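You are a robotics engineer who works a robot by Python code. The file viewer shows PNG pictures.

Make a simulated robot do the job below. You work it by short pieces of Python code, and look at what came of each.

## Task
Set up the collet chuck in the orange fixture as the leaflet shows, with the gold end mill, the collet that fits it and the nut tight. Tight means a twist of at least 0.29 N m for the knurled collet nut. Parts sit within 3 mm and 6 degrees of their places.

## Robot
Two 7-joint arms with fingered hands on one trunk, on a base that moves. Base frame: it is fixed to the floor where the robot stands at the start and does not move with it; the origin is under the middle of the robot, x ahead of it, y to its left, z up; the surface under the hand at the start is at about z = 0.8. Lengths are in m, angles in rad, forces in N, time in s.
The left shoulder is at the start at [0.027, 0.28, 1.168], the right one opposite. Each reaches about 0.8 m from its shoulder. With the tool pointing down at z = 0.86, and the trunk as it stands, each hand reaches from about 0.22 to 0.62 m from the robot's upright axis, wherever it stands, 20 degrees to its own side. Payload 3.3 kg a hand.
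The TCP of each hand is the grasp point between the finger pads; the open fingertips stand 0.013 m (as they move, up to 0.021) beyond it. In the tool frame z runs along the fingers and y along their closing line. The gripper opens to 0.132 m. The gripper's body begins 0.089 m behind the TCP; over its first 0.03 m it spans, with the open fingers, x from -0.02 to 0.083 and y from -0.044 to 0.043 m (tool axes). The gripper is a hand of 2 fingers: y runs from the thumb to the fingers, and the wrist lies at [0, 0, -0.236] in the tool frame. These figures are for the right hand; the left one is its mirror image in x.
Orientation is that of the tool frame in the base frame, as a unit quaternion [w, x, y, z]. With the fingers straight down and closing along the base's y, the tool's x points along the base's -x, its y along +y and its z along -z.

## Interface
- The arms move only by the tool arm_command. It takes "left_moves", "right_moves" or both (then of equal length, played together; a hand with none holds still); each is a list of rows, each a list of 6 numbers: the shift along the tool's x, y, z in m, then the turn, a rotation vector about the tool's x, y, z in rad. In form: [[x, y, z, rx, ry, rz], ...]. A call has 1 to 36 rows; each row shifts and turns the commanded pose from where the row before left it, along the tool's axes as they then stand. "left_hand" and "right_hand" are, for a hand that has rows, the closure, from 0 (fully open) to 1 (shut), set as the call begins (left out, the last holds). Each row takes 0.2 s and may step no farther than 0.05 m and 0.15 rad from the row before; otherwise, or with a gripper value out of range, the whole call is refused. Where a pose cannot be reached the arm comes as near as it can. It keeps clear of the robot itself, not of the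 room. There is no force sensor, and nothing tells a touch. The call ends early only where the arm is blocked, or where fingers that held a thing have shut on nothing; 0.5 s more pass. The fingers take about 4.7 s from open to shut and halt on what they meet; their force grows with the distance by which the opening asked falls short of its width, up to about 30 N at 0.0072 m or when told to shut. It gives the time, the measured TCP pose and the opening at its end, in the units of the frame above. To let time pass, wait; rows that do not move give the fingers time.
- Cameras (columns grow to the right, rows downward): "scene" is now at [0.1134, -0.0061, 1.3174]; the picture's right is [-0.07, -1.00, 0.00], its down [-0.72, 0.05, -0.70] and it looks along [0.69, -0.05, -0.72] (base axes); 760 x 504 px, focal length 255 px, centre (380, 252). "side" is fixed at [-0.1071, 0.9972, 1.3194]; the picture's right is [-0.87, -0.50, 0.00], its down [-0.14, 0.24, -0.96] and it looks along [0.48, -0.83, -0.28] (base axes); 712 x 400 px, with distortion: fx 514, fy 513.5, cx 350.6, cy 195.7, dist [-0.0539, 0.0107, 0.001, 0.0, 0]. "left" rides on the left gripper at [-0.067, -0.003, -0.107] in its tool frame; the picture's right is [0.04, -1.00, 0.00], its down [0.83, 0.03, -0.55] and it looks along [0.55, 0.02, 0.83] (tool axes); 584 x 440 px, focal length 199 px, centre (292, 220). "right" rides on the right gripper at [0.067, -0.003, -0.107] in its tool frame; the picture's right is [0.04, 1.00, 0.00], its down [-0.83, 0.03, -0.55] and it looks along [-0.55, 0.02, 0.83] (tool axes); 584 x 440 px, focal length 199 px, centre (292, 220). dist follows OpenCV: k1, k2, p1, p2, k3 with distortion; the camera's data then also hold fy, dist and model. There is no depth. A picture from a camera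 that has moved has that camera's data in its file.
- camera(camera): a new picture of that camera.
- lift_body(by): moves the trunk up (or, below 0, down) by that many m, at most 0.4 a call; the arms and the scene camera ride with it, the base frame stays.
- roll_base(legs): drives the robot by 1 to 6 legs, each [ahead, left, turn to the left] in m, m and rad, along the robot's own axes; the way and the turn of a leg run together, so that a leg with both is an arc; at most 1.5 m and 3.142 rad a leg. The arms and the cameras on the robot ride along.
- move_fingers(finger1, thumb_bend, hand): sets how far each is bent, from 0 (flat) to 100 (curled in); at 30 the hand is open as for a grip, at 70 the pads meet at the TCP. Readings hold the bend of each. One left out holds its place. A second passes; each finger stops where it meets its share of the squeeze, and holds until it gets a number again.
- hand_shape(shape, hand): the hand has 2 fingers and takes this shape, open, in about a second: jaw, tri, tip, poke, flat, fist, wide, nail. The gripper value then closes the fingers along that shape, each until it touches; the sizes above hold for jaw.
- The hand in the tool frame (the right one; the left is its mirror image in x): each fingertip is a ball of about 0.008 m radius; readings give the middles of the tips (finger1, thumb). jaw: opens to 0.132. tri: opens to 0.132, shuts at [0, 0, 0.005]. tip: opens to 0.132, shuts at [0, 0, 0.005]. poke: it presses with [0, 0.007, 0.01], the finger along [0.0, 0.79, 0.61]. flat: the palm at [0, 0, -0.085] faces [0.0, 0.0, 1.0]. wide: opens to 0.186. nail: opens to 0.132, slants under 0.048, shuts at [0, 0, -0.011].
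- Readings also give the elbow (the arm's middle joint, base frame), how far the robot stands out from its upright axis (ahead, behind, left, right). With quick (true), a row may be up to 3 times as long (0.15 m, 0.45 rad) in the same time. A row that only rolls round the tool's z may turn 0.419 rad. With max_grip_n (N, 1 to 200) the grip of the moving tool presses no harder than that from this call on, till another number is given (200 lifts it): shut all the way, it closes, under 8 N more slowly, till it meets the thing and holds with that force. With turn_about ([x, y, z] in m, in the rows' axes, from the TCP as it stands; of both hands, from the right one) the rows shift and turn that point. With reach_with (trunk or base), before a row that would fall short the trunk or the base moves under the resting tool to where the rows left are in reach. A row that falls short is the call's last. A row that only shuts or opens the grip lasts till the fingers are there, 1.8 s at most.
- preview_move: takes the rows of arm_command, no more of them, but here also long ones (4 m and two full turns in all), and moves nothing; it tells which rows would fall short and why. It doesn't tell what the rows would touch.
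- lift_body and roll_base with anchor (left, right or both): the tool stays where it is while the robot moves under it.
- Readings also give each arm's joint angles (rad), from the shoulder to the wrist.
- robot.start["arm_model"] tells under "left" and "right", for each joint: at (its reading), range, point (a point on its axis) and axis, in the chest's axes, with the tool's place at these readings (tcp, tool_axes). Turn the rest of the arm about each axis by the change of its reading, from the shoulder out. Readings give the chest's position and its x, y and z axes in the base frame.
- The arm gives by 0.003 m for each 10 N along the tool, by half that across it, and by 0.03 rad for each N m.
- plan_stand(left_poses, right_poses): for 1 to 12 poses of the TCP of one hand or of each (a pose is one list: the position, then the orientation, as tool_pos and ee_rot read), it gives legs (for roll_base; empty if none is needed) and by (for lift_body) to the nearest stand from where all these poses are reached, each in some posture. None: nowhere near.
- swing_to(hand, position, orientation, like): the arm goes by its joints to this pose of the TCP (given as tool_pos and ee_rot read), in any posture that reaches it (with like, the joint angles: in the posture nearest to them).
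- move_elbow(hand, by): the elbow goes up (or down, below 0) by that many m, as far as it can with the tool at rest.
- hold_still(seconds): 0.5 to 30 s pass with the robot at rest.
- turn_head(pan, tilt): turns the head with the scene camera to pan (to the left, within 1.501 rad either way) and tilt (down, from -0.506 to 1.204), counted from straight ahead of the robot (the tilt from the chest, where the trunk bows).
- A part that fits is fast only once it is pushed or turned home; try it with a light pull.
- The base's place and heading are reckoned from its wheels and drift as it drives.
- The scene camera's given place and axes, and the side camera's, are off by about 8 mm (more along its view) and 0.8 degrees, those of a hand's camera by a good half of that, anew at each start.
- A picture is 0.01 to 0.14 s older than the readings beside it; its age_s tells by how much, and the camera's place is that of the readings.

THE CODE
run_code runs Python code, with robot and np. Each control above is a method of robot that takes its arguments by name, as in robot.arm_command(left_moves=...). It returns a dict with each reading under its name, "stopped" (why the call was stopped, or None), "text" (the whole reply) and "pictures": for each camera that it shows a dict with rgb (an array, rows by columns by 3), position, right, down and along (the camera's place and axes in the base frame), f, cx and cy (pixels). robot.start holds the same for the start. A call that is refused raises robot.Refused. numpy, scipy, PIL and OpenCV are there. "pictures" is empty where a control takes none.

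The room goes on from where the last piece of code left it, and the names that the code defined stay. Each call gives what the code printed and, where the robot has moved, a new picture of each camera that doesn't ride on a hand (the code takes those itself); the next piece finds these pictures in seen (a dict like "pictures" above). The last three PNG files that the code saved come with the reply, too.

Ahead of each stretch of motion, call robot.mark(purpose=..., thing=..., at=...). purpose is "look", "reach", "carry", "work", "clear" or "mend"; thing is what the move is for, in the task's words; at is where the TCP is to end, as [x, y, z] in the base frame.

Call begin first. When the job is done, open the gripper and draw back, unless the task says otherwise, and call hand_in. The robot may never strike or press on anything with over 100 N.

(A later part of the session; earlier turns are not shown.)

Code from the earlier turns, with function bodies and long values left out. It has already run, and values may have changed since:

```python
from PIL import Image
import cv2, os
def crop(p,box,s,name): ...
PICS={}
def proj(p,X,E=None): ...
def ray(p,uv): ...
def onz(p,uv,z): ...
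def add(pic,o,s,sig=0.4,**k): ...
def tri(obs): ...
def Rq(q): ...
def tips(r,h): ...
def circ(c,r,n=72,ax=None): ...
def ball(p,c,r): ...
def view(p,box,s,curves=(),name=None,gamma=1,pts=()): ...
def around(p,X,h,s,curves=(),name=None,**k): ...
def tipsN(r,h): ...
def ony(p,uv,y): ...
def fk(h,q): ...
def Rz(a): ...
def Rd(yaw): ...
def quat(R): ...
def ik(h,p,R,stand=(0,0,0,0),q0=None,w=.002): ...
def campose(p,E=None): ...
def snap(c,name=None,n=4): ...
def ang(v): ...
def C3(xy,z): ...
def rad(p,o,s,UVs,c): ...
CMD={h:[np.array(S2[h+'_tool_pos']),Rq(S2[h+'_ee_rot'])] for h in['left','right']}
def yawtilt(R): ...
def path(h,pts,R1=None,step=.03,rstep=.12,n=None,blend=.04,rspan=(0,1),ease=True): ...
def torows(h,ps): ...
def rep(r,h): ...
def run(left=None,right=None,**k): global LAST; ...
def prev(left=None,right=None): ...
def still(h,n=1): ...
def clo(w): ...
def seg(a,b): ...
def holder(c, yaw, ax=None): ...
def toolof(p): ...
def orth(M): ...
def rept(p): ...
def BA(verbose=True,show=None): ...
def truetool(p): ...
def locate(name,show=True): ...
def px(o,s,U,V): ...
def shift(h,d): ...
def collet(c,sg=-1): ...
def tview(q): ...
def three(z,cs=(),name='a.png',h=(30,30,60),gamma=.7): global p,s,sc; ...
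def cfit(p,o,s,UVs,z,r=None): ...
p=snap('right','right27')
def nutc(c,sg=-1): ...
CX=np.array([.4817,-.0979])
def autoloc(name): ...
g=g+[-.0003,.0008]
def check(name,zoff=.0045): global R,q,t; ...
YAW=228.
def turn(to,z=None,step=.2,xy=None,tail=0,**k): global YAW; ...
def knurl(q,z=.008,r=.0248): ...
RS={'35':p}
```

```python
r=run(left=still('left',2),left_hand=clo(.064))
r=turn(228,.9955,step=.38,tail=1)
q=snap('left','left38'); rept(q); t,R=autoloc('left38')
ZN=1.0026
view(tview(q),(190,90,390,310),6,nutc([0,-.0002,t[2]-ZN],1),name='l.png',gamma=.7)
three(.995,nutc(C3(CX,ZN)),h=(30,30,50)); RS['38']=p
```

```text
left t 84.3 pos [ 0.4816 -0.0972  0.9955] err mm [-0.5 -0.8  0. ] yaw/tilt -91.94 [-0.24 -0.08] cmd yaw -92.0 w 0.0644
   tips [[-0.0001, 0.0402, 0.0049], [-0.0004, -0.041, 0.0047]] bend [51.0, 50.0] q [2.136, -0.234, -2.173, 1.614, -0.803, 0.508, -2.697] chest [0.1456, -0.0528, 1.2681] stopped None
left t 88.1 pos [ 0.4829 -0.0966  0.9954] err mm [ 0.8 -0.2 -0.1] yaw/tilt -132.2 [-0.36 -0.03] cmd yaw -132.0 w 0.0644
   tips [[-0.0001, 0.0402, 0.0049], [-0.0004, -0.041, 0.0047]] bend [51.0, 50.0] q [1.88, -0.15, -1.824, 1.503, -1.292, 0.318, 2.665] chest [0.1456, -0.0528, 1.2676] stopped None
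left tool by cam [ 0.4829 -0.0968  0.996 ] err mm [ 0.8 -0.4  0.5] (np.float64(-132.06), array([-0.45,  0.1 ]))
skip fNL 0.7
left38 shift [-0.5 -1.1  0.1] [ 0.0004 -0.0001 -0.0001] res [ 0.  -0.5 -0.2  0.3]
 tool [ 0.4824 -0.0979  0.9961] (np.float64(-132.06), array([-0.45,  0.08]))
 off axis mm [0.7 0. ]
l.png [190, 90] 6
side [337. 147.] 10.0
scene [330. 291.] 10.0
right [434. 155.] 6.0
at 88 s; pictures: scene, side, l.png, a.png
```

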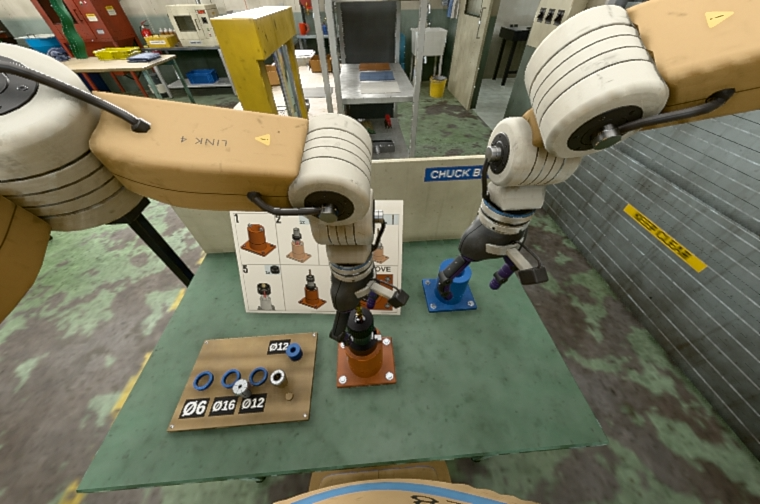

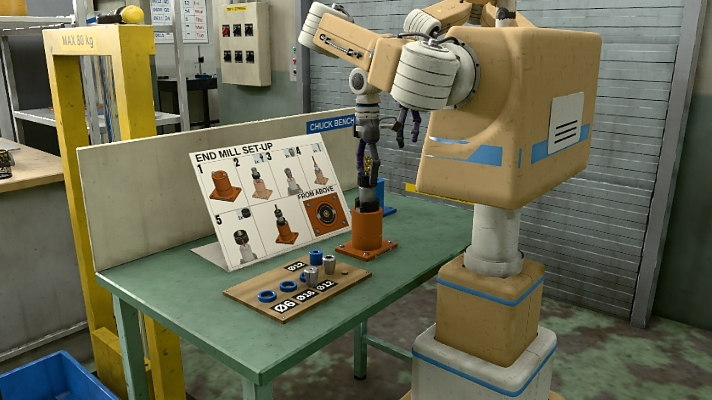

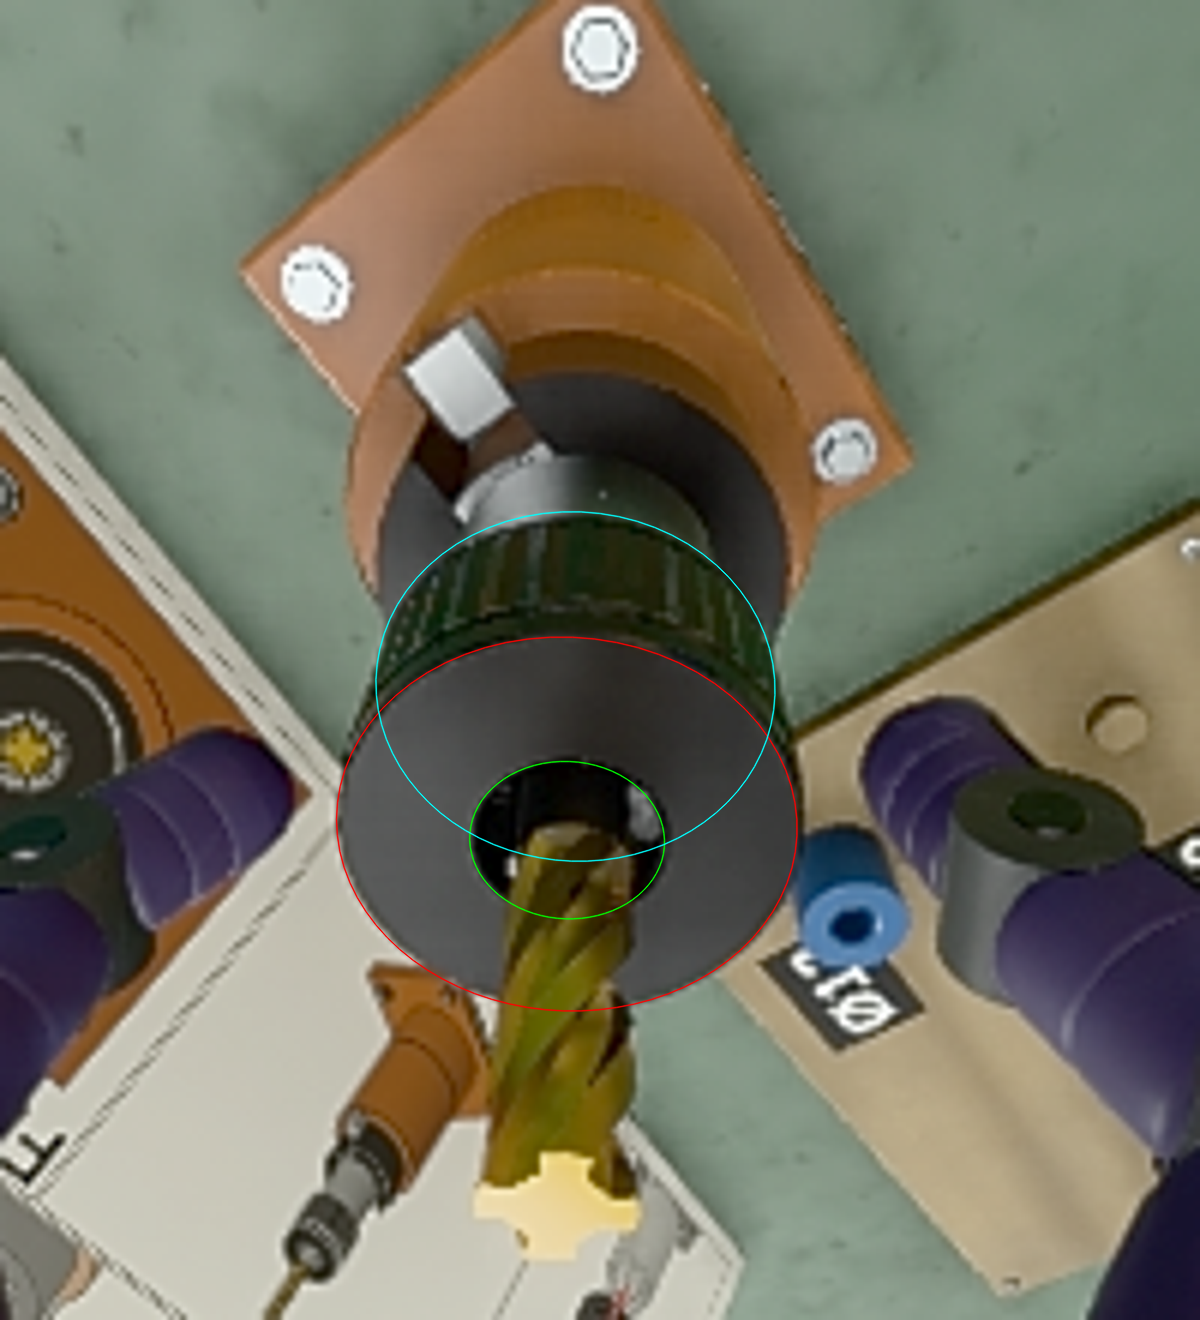

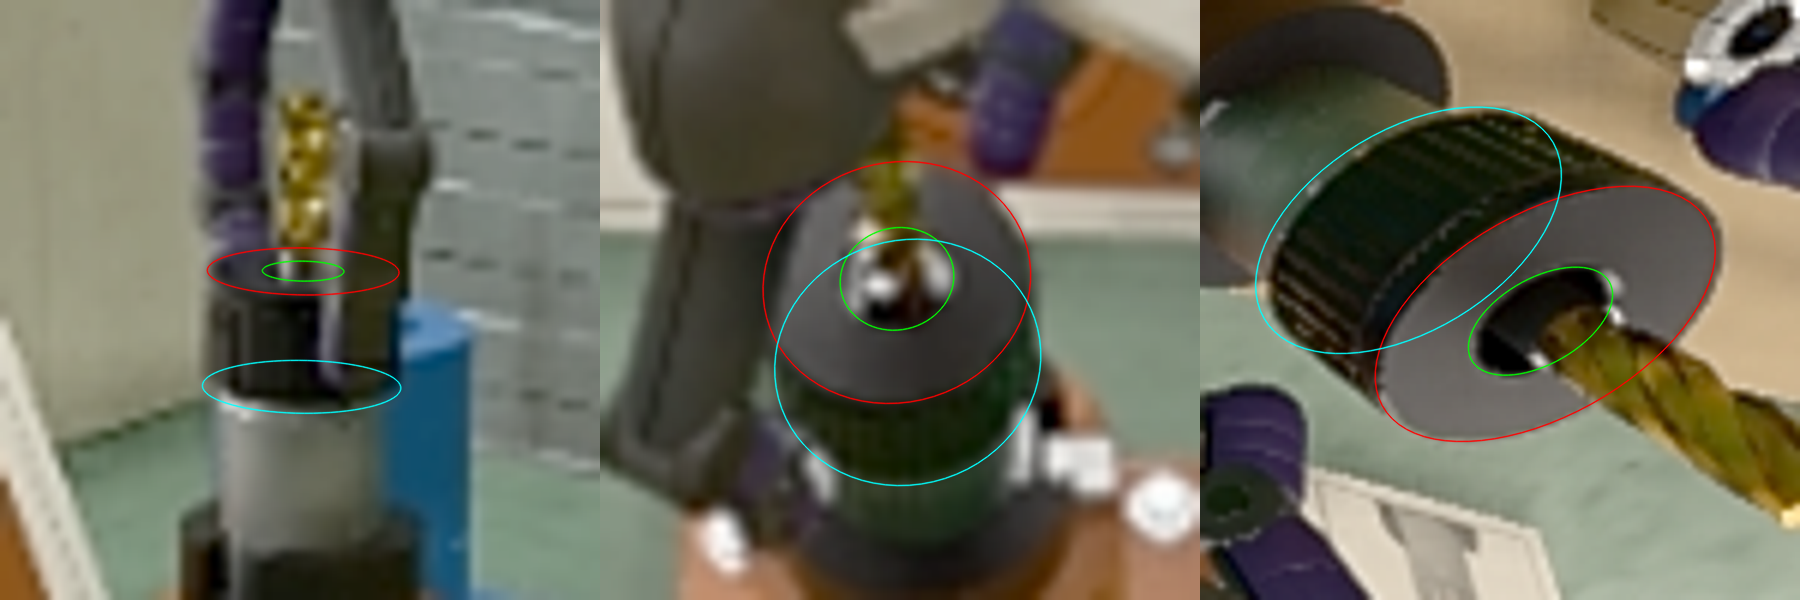

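```python
r=run(left=still('left',1),left_hand=1.0,max_grip_n=20)
KN=[snap('left','left39')]
def lag(q): return (yawtilt(toolof(q)[1])[0]-YAW+180)%360-180
print('lag',lag(KN[0]))
for to in(175,122,69,16,-37,-90):
    r=turn(to,.995-.0015*(228-to)/360,step=.19)
    q=snap('left',n=2); KN.append(q); print('LAG',round(lag(q),2),toolof(q)[0])
    if lag(q)>.35 or r['stopped']: break
check('left40',.0065); RS['40']=p
Image.fromarray(np.vstack([knurl(k) for k in KN])).save('k.png')
```

```text
left t 89.8 pos [ 0.4828 -0.0964  0.9949] err mm [ 0.7  0.  -0.6] yaw/tilt -132.35 [-0.45  0.18] cmd yaw -132.0 w 0.0438
   tips [[-0.0001, 0.0289, 0.0055], [-0.0002, -0.0298, 0.0037]] bend [57.0, 56.0] q [1.878, -0.15, -1.824, 1.506, -1.29, 0.316, 2.663] chest [0.1456, -0.0526, 1.2676] stopped None
lag -0.3300000000000409
left t 91.8 pos [ 0.483  -0.0969  0.9949] err mm [ 0.9 -0.5  0.1] yaw/tilt 175.07 [-0.22  0.12] cmd yaw 175.0 w 0.0442
   tips [[-0.0002, 0.0298, 0.0052], [-0.0002, -0.0298, 0.0037]] bend [57.0, 57.0] q [1.969, -0.173, -1.948, 1.541, -1.134, 0.396, 1.812] chest [0.1455, -0.0527, 1.268] stopped None
LAG 0.15 [ 0.4835 -0.0979  0.9961]
left t 93.4 pos [ 0.4823 -0.0977  0.9953] err mm [ 0.2 -1.3  0.7] yaw/tilt 121.59 [-0.04  0.16] cmd yaw 122.0 w 0.0438
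   tips [[-0.0002, 0.0298, 0.0052], [-0.0002, -0.0298, 0.0037]] bend [57.0, 57.0] q [2.086, -0.213, -2.096, 1.595, -0.922, 0.475, 0.983] chest [0.1445, -0.0549, 1.2674] stopped None
LAG -0.43 [ 0.4831 -0.0984  0.995 ]
left t 94.9 pos [ 0.4819 -0.0979  0.9951] err mm [-0.2 -1.5  0.8] yaw/tilt 68.49 [-0.16  0.03] cmd yaw 69.0 w 0.0437
   tips [[-0.0002, 0.0298, 0.0052], [-0.0003, -0.0302, 0.0041]] bend [57.0, 57.0] q [2.117, -0.229, -2.145, 1.604, -0.846, 0.499, 0.087] chest [0.1454, -0.0556, 1.2674] stopped None
LAG -0.53 [ 0.4819 -0.0977  0.9945]
left t 96.5 pos [ 0.4825 -0.0984  0.9953] err mm [ 0.4 -2.   1.2] yaw/tilt 15.4 [-0.6   0.15] cmd yaw 16.0 w 0.0437
   tips [[-0.0002, 0.0298, 0.0052], [-0.0008, -0.0291, 0.0039]] bend [57.0, 57.0] q [2.11, -0.223, -2.136, 1.599, -0.862, 0.501, -0.85] chest [0.1452, -0.0554, 1.2671] stopped None
LAG -0.63 [ 0.4823 -0.0966  0.9951]
left t 98.0 pos [ 0.4823 -0.0979  0.995 ] err mm [ 0.2 -1.5  1.1] yaw/tilt -37.2 [-0.15 -0.07] cmd yaw -37.0 w 0.0437
   tips [[-0.0002, 0.0298, 0.0052], [-0.0008, -0.0291, 0.0039]] bend [57.0, 57.0] q [2.112, -0.223, -2.136, 1.609, -0.857, 0.49, -1.761] chest [0.1454, -0.0551, 1.2677] stopped None
LAG -0.27 [ 0.4821 -0.096   0.9964]
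left t 99.5 pos [ 0.4822 -0.0958  0.9944] err mm [0.1 0.6 0.7] yaw/tilt -90.16 [-0.08  0.24] cmd yaw -90.0 w 0.0433
   tips [[0.0001, 0.0293, 0.0048], [0.0003, -0.0295, 0.0051]] bend [57.0, 57.0] q [2.149, -0.246, -2.19, 1.618, -0.782, 0.513, -2.651] chest [0.1454, -0.0551, 1.2678] stopped None
LAG -0.25 [ 0.4827 -0.0962  0.9946]
left tool by cam [ 0.4827 -0.0962  0.9946] err mm [0.6 0.2 0.9] (np.float64(-90.25), array([-0.23,  0.26]))
left40 shift [ 0.3 -1.3  0. ] [ 0.0004  0.0001 -0.0004] res [ 0.2 -1.2 -0.3  0.9]
 tool [ 0.483  -0.0975  0.9946] (np.float64(-90.23), array([-0.22,  0.23]))
 off axis mm [1.3 0.4]
l.png [190, 90] 6
side [337. 147.] 10.0
scene [330. 291.] 10.0
right [434. 155.] 6.0
at 99 s; pictures: scene, side, l.png, a.png, k.png
```

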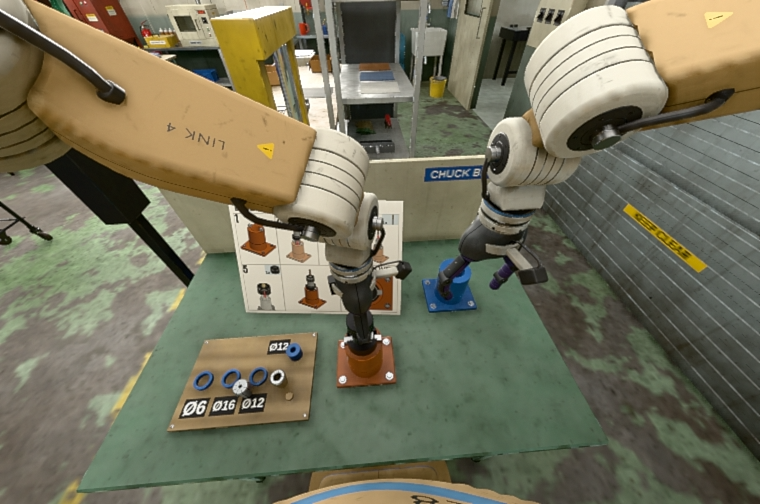

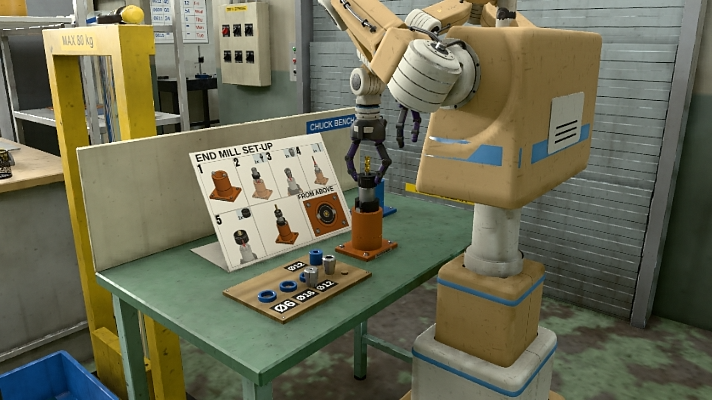

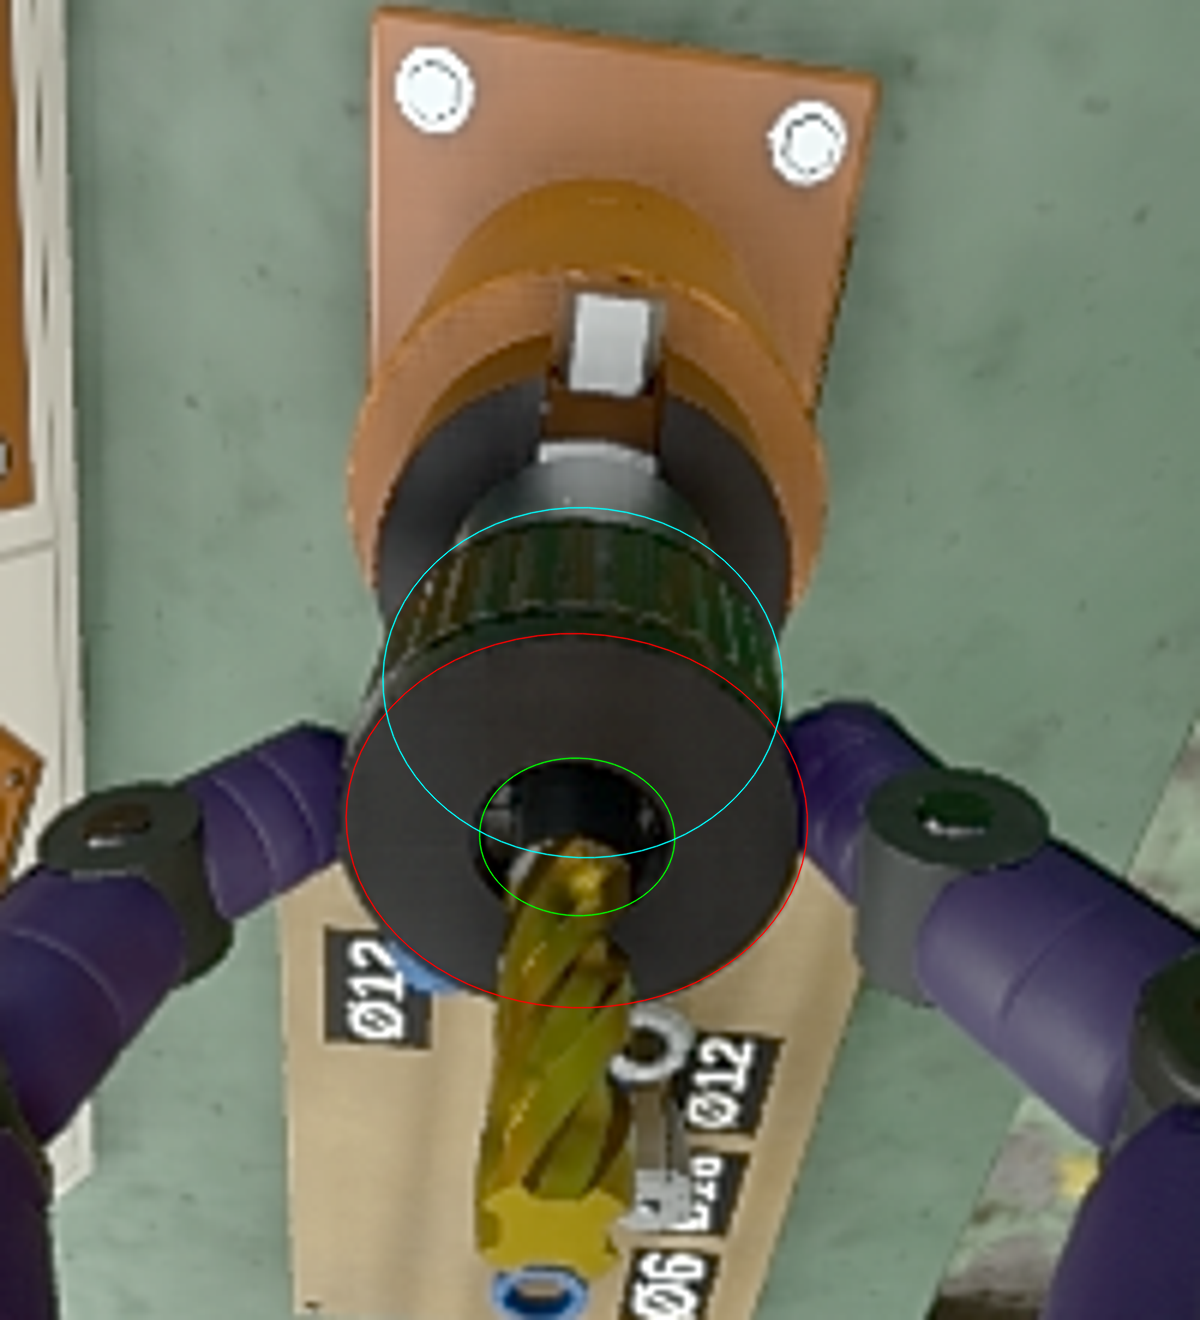

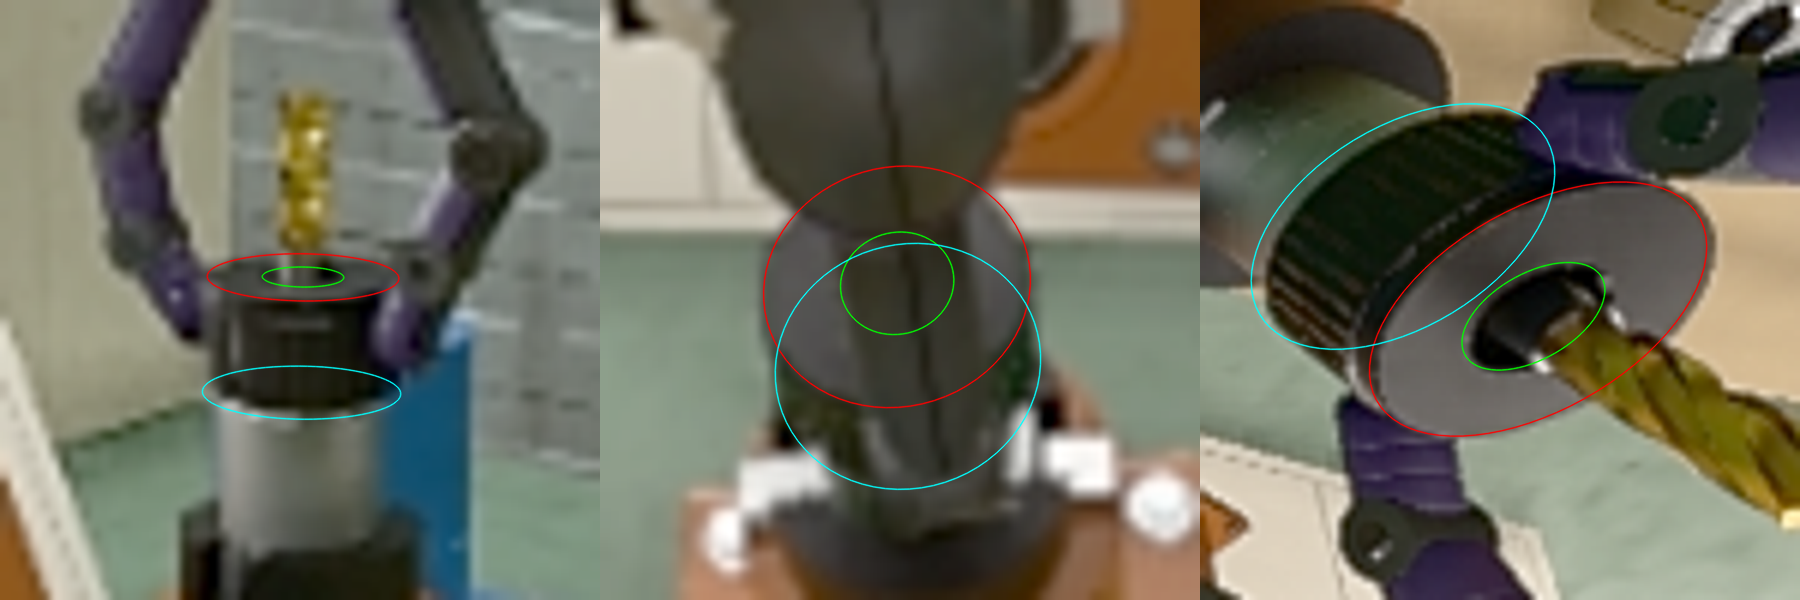

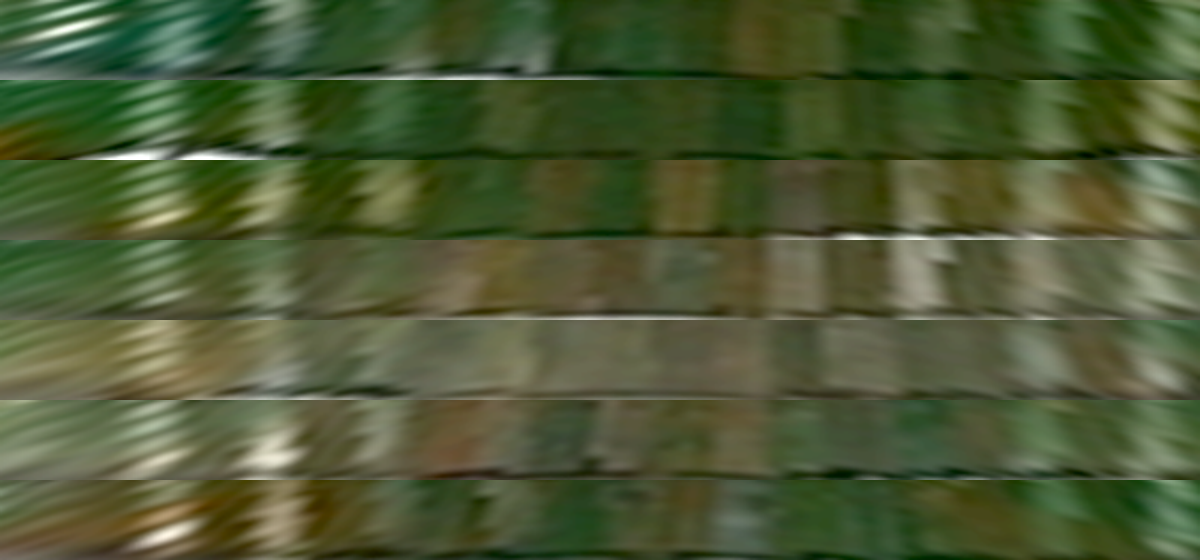

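```python
from scipy.ndimage import gaussian_filter1d as gf
def kphase(q):
    v=knurl(q)[10:60].astype(float).mean((0,2)); v=v-gf(v,60); a=np.arange(len(v))/12-50
    w=((abs(a)>20)&(abs(a)<48)); z=(v*w*np.exp(2j*np.pi*a/10)).sum(); return round(np.angle(z)*10/2/np.pi,2),round(abs(z)/w.sum(),1)
print([kphase(k) for k in KN])
r=run(left=still('left',1),left_hand=clo(.064))
r=turn(228,.9942,step=.38,tail=1,xy=g+[-.0005,-.0002])
r=run(left=still('left',1),left_hand=1.0,max_grip_n=20)
KN=[snap('left','left41')]; ph0=kphase(KN[0])[0]; print('lag',lag(KN[0]),kphase(KN[0]))
for to in(173,118,63,8,-47,-92):
    r=turn(to,.9938-.0015*(228-to)/360,step=.19)
    q=snap('left',n=2); KN.append(q); d=(kphase(q)[0]-ph0+5)%10-5; print('LAG',round(lag(q),2),'phase',round(d,2),toolof(q)[0])
    if lag(q)>.4 or abs(d)>2 or r['stopped']: break
check('left42',.0065); RS['42']=p
Image.fromarray(np.vstack([knurl(k) for k in KN])).save('k.png')
```

```text
[(np.float64(-4.1), np.float64(5.0)), (np.float64(4.12), np.float64(2.6)), (np.float64(4.39), np.float64(5.2)), (np.float64(-4.3), np.float64(5.8)), (np.float64(4.04), np.float64(3.3)), (np.float64(3.13), np.float64(5.8)), (np.float64(3.86), np.float64(4.9))]
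left t 101.0 pos [ 0.4828 -0.0976  0.9952] err mm [ 0.7 -1.2  1.5] yaw/tilt -90.16 [0.   0.16] cmd yaw -90.0 w 0.0642
   tips [[0.0001, 0.0404, 0.0054], [0.0001, -0.0407, 0.0048]] bend [51.0, 50.0] q [2.15, -0.246, -2.189, 1.618, -0.782, 0.515, -2.649] chest [0.1455, -0.0548, 1.2685] stopped None
left t 104.8 pos [ 0.4821 -0.0983  0.9955] err mm [ 0.5 -1.7  1.3] yaw/tilt -132.2 [-0.5   0.28] cmd yaw -132.0 w 0.0642
   tips [[0.0001, 0.0404, 0.0054], [0.0001, -0.0407, 0.0048]] bend [51.0, 50.0] q [1.892, -0.157, -1.84, 1.506, -1.272, 0.33, 2.674] chest [0.1462, -0.0547, 1.2669] stopped None
left t 106.6 pos [ 0.4819 -0.098   0.995 ] err mm [ 0.3 -1.4  0.8] yaw/tilt -132.35 [-0.45  0.18] cmd yaw -132.0 w 0.0427
   tips [[0.0007, 0.0288, 0.0052], [0.0004, -0.0305, 0.004]] bend [57.0, 57.0] q [1.892, -0.155, -1.841, 1.508, -1.272, 0.33, 2.672] chest [0.146, -0.0546, 1.2669] stopped None
lag -0.2400000000000091 (np.float64(3.69), np.float64(4.9))
left t 108.3 pos [ 0.482  -0.0974  0.9959] err mm [ 0.4 -0.8  2.3] yaw/tilt 172.55 [0.01 0.23] cmd yaw 173.0 w 0.0423
   tips [[0.0007, 0.0288, 0.0052], [-0.0002, -0.0289, 0.0038]] bend [57.0, 57.0] q [1.988, -0.178, -1.972, 1.559, -1.101, 0.403, 1.791] chest [0.1451, -0.0543, 1.2673] stopped None
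LAG -0.37 phase -1.93 [ 0.484  -0.0984  0.995 ]
left t 110.0 pos [ 0.481  -0.0975  0.9942] err mm [-0.6 -0.9  0.9] yaw/tilt 117.74 [-0.2   0.12] cmd yaw 118.0 w 0.0428
   tips [[0.0007, 0.0288, 0.0052], [-0.0002, -0.0289, 0.0038]] bend [57.0, 57.0] q [2.084, -0.216, -2.108, 1.595, -0.906, 0.475, 0.922] chest [0.1461, -0.0548, 1.2683] stopped None
LAG -0.2 phase -0.98 [ 0.4813 -0.0974  0.9939]
left t 111.7 pos [ 0.4808 -0.0978  0.9941] err mm [-0.8 -1.2  1. ] yaw/tilt 62.67 [-0.06  0.1 ] cmd yaw 63.0 w 0.0428
   tips [[0.0007, 0.0288, 0.0052], [-0.0002, -0.0289, 0.0038]] bend [57.0, 57.0] q [2.103, -0.223, -2.131, 1.606, -0.871, 0.482, -0.021] chest [0.1461, -0.055, 1.2681] stopped None
LAG -0.32 phase 0.44 [ 0.4818 -0.0971  0.9939]
left t 113.4 pos [ 0.4809 -0.0979  0.9941] err mm [-0.7 -1.3  1.2] yaw/tilt 7.8 [-0.23 -0.02] cmd yaw 8.0 w 0.0428
   tips [[0.0007, 0.0288, 0.0052], [-0.0002, -0.0289, 0.0038]] bend [57.0, 57.0] q [2.11, -0.227, -2.142, 1.604, -0.855, 0.49, -0.976] chest [0.1457, -0.0549, 1.2678] stopped None
LAG -0.27 phase -1.06 [ 0.482 -0.096  0.994]
left t 115.1 pos [ 0.4807 -0.0979  0.9938] err mm [-0.9 -1.3  1.1] yaw/tilt -47.54 [-0.31  0.14] cmd yaw -47.0 w 0.0428
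   tips [[0.0007, 0.0288, 0.0052], [-0.0002, -0.0289, 0.0038]] bend [57.0, 57.0] q [2.126, -0.237, -2.164, 1.604, -0.822, 0.51, -1.927] chest [0.1451, -0.0549, 1.2683] stopped None
LAG -0.36 phase -0.89 [ 0.4824 -0.097   0.9937]
left t 116.6 pos [ 0.4822 -0.0968  0.9932] err mm [ 0.6 -0.2  0.7] yaw/tilt -92.27 [-0.4   0.09] cmd yaw -92.0 w 0.0425
   tips [[0.0007, 0.0288, 0.0052], [-0.0002, -0.0289, 0.0038]] bend [57.0, 57.0] q [2.135, -0.239, -2.176, 1.609, -0.803, 0.511, -2.702] chest [0.145, -0.0548, 1.2684] stopped None
LAG -0.35 phase -1.55 [ 0.4828 -0.096   0.9941]
left tool by cam [ 0.4828 -0.096   0.9941] err mm [1.2 0.6 1.6] (np.float64(-92.35), array([-0.3 ,  0.09]))
left42 shift [-0.3 -1.9 -0. ] [ 0.0006  0.0002 -0.0002] res [ 0.1 -1.  -0.1  0.5]
 tool [ 0.4825 -0.098   0.994 ] (np.float64(-92.33), array([-0.31,  0.06]))
 off axis mm [ 0.8 -0.1]
l.png [190, 90] 6
side [337. 147.] 10.0
scene [330. 290.] 10.0
right [434. 155.] 6.0
at 117 s; pictures: scene, side, l.png, a.png, k.png
```

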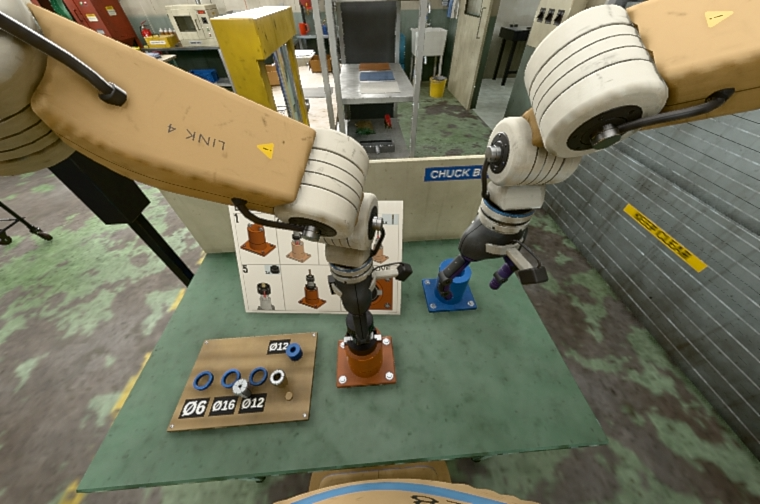

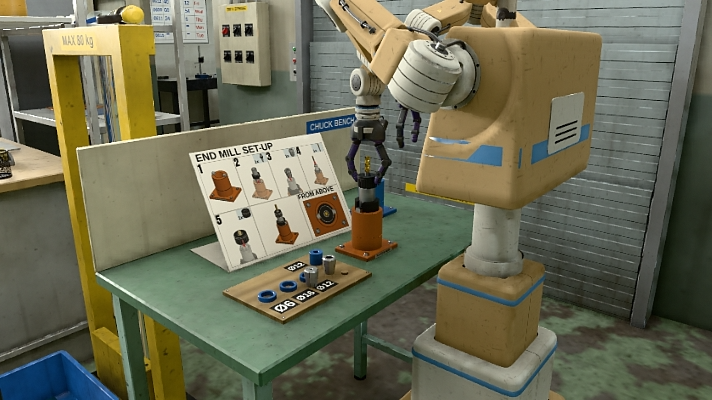

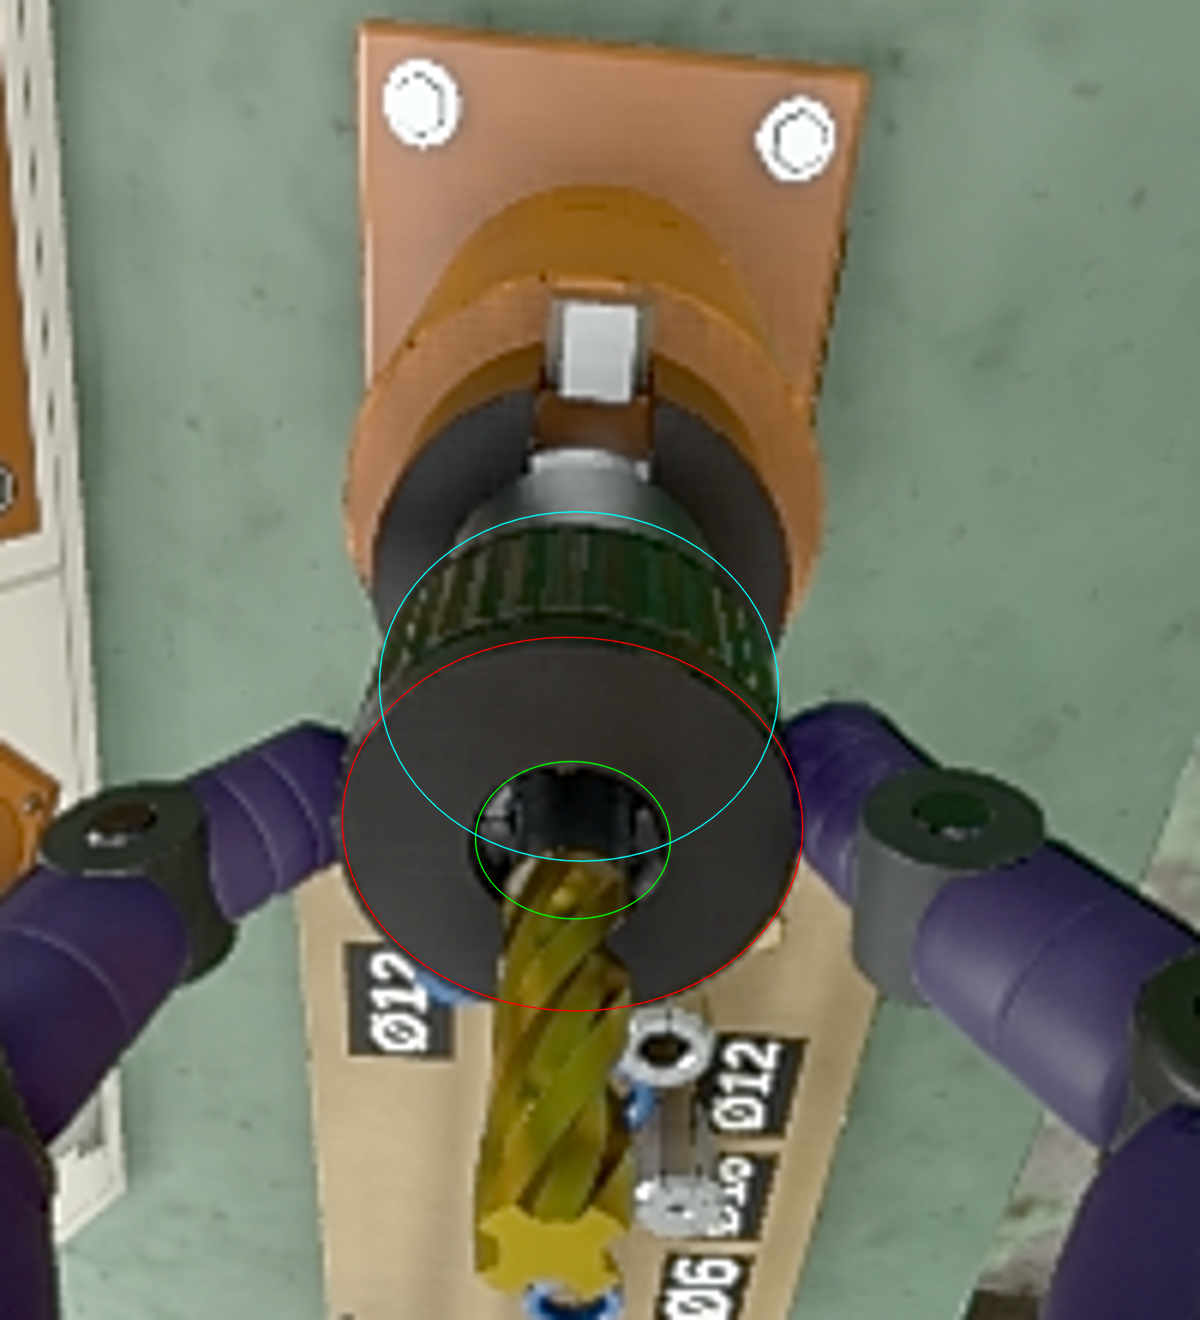

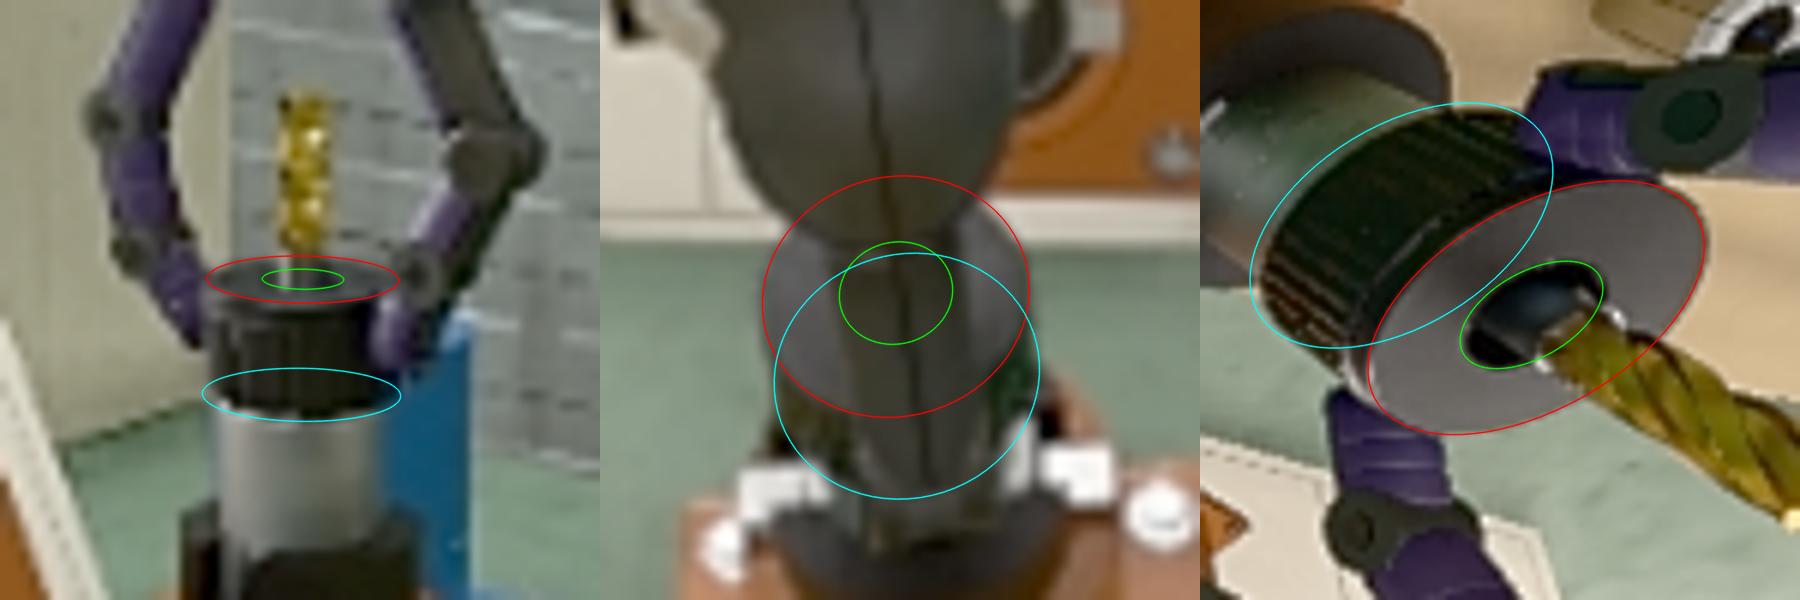

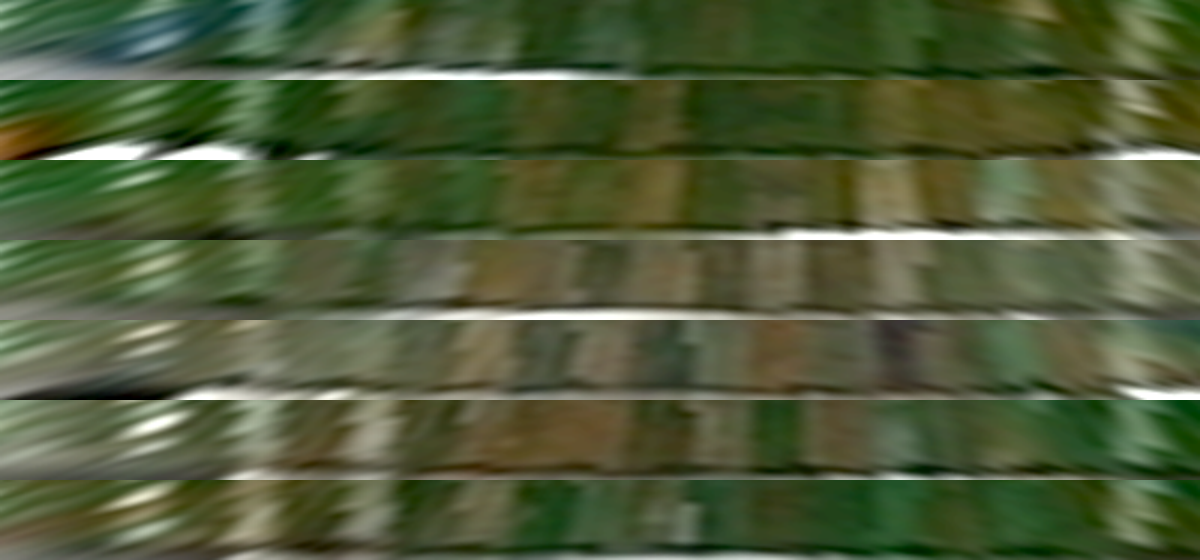

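```python
def stroke(z0,tos,name):
    global KN
    r=run(left=still('left',1),left_hand=clo(.062))
    r=turn(228,z0,step=.38,tail=1)
    r=run(left=still('left',1),left_hand=1.0,max_grip_n=20)
    KN=[snap('left')]; ph0=kphase(KN[0])[0]-.9; print('lag',lag(KN[0]),kphase(KN[0]))
    for to in tos:
        r=turn(to,z0-.0004-.0015*(228-to)/360,step=.19)
        q=snap('left',n=2); KN.append(q); d=(kphase(q)[0]-ph0+5)%10-5; print('LAG',round(lag(q),2),'phase',round(d,2),toolof(q)[0])
        if lag(q)>.35 or abs(d)>2 or r['stopped']: break
    check(name,.0065); RS[name]=p
    Image.fromarray(np.vstack([knurl(k) for k in KN])).save('k.png')
stroke(.9929,(163,98,33,-32,-97),'left43')
```

```text
left t 117.6 pos [ 0.4831 -0.097   0.9937] err mm [ 1.5 -0.4  1.2] yaw/tilt -92.11 [-0.32  0.17] cmd yaw -92.0 w 0.0616
   tips [[0.0005, 0.0389, 0.0055], [0.0002, -0.0395, 0.0058]] bend [51.0, 51.0] q [2.136, -0.239, -2.176, 1.609, -0.803, 0.513, -2.702] chest [0.1453, -0.0544, 1.2684] stopped None
left t 121.1 pos [ 0.4831 -0.0974  0.9939] err mm [ 1.5 -0.8  1. ] yaw/tilt -132.1 [-0.41  0.07] cmd yaw -132.0 w 0.0619
   tips [[0.0005, 0.0389, 0.0055], [0.0002, -0.0395, 0.0058]] bend [51.0, 51.0] q [1.887, -0.152, -1.836, 1.508, -1.276, 0.325, 2.672] chest [0.1454, -0.0544, 1.2683] stopped None
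left t 122.6 pos [ 0.4823 -0.0975  0.995 ] err mm [ 0.7 -0.9  2.1] yaw/tilt -132.2 [-0.3   0.12] cmd yaw -132.0 w 0.0449
   tips [[-0.0001, 0.0291, 0.0053], [-0.0002, -0.0313, 0.0046]] bend [57.0, 56.0] q [1.885, -0.15, -1.838, 1.51, -1.274, 0.321, 2.669] chest [0.1455, -0.0541, 1.2676] stopped None
lag -0.2699999999999818 (np.float64(3.02), np.float64(1.0))
left t 124.4 pos [ 0.4821 -0.098   0.9946] err mm [ 0.5 -1.4  2.4] yaw/tilt 162.64 [-0.21  0.15] cmd yaw 163.0 w 0.0445
   tips [[0.0007, 0.0306, 0.005], [-0.0002, -0.0305, 0.0039]] bend [57.0, 56.0] q [2.002, -0.182, -1.995, 1.562, -1.07, 0.419, 1.625] chest [0.1461, -0.055, 1.2678] stopped None
LAG -0.4 phase 1.0 [ 0.4837 -0.0977  0.9937]
left t 126.1 pos [ 0.4833 -0.0976  0.9937] err mm [ 1.7 -1.   1.7] yaw/tilt 98.03 [-0.48 -0.03] cmd yaw 98.0 w 0.0445
   tips [[0.0007, 0.0306, 0.005], [-0.0002, -0.0305, 0.0039]] bend [57.0, 56.0] q [2.087, -0.215, -2.117, 1.595, -0.89, 0.482, 0.574] chest [0.1453, -0.055, 1.2683] stopped None
LAG -0.16 phase 2.61 [ 0.4835 -0.0986  0.9943]
left tool by cam [ 0.4835 -0.0986  0.9943] err mm [ 1.9 -2.   2.4] (np.float64(97.84), array([-0.44, -0.13]))
left43 shift [-1.6  1.7  0. ] [ 0.0006 -0.0003 -0.0004] res [-0.5  0.2  0.2 -0.7]
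 tool [ 0.4818 -0.0968  0.9943] (np.float64(97.85), array([-0.47, -0.1 ]))
 off axis mm [0.1 1.1]
l.png [190, 90] 6
side [337. 147.] 10.0
scene [330. 291.] 10.0
right [434. 155.] 6.0
at 126 s; pictures: scene, side, l.png, a.png, k.png
```

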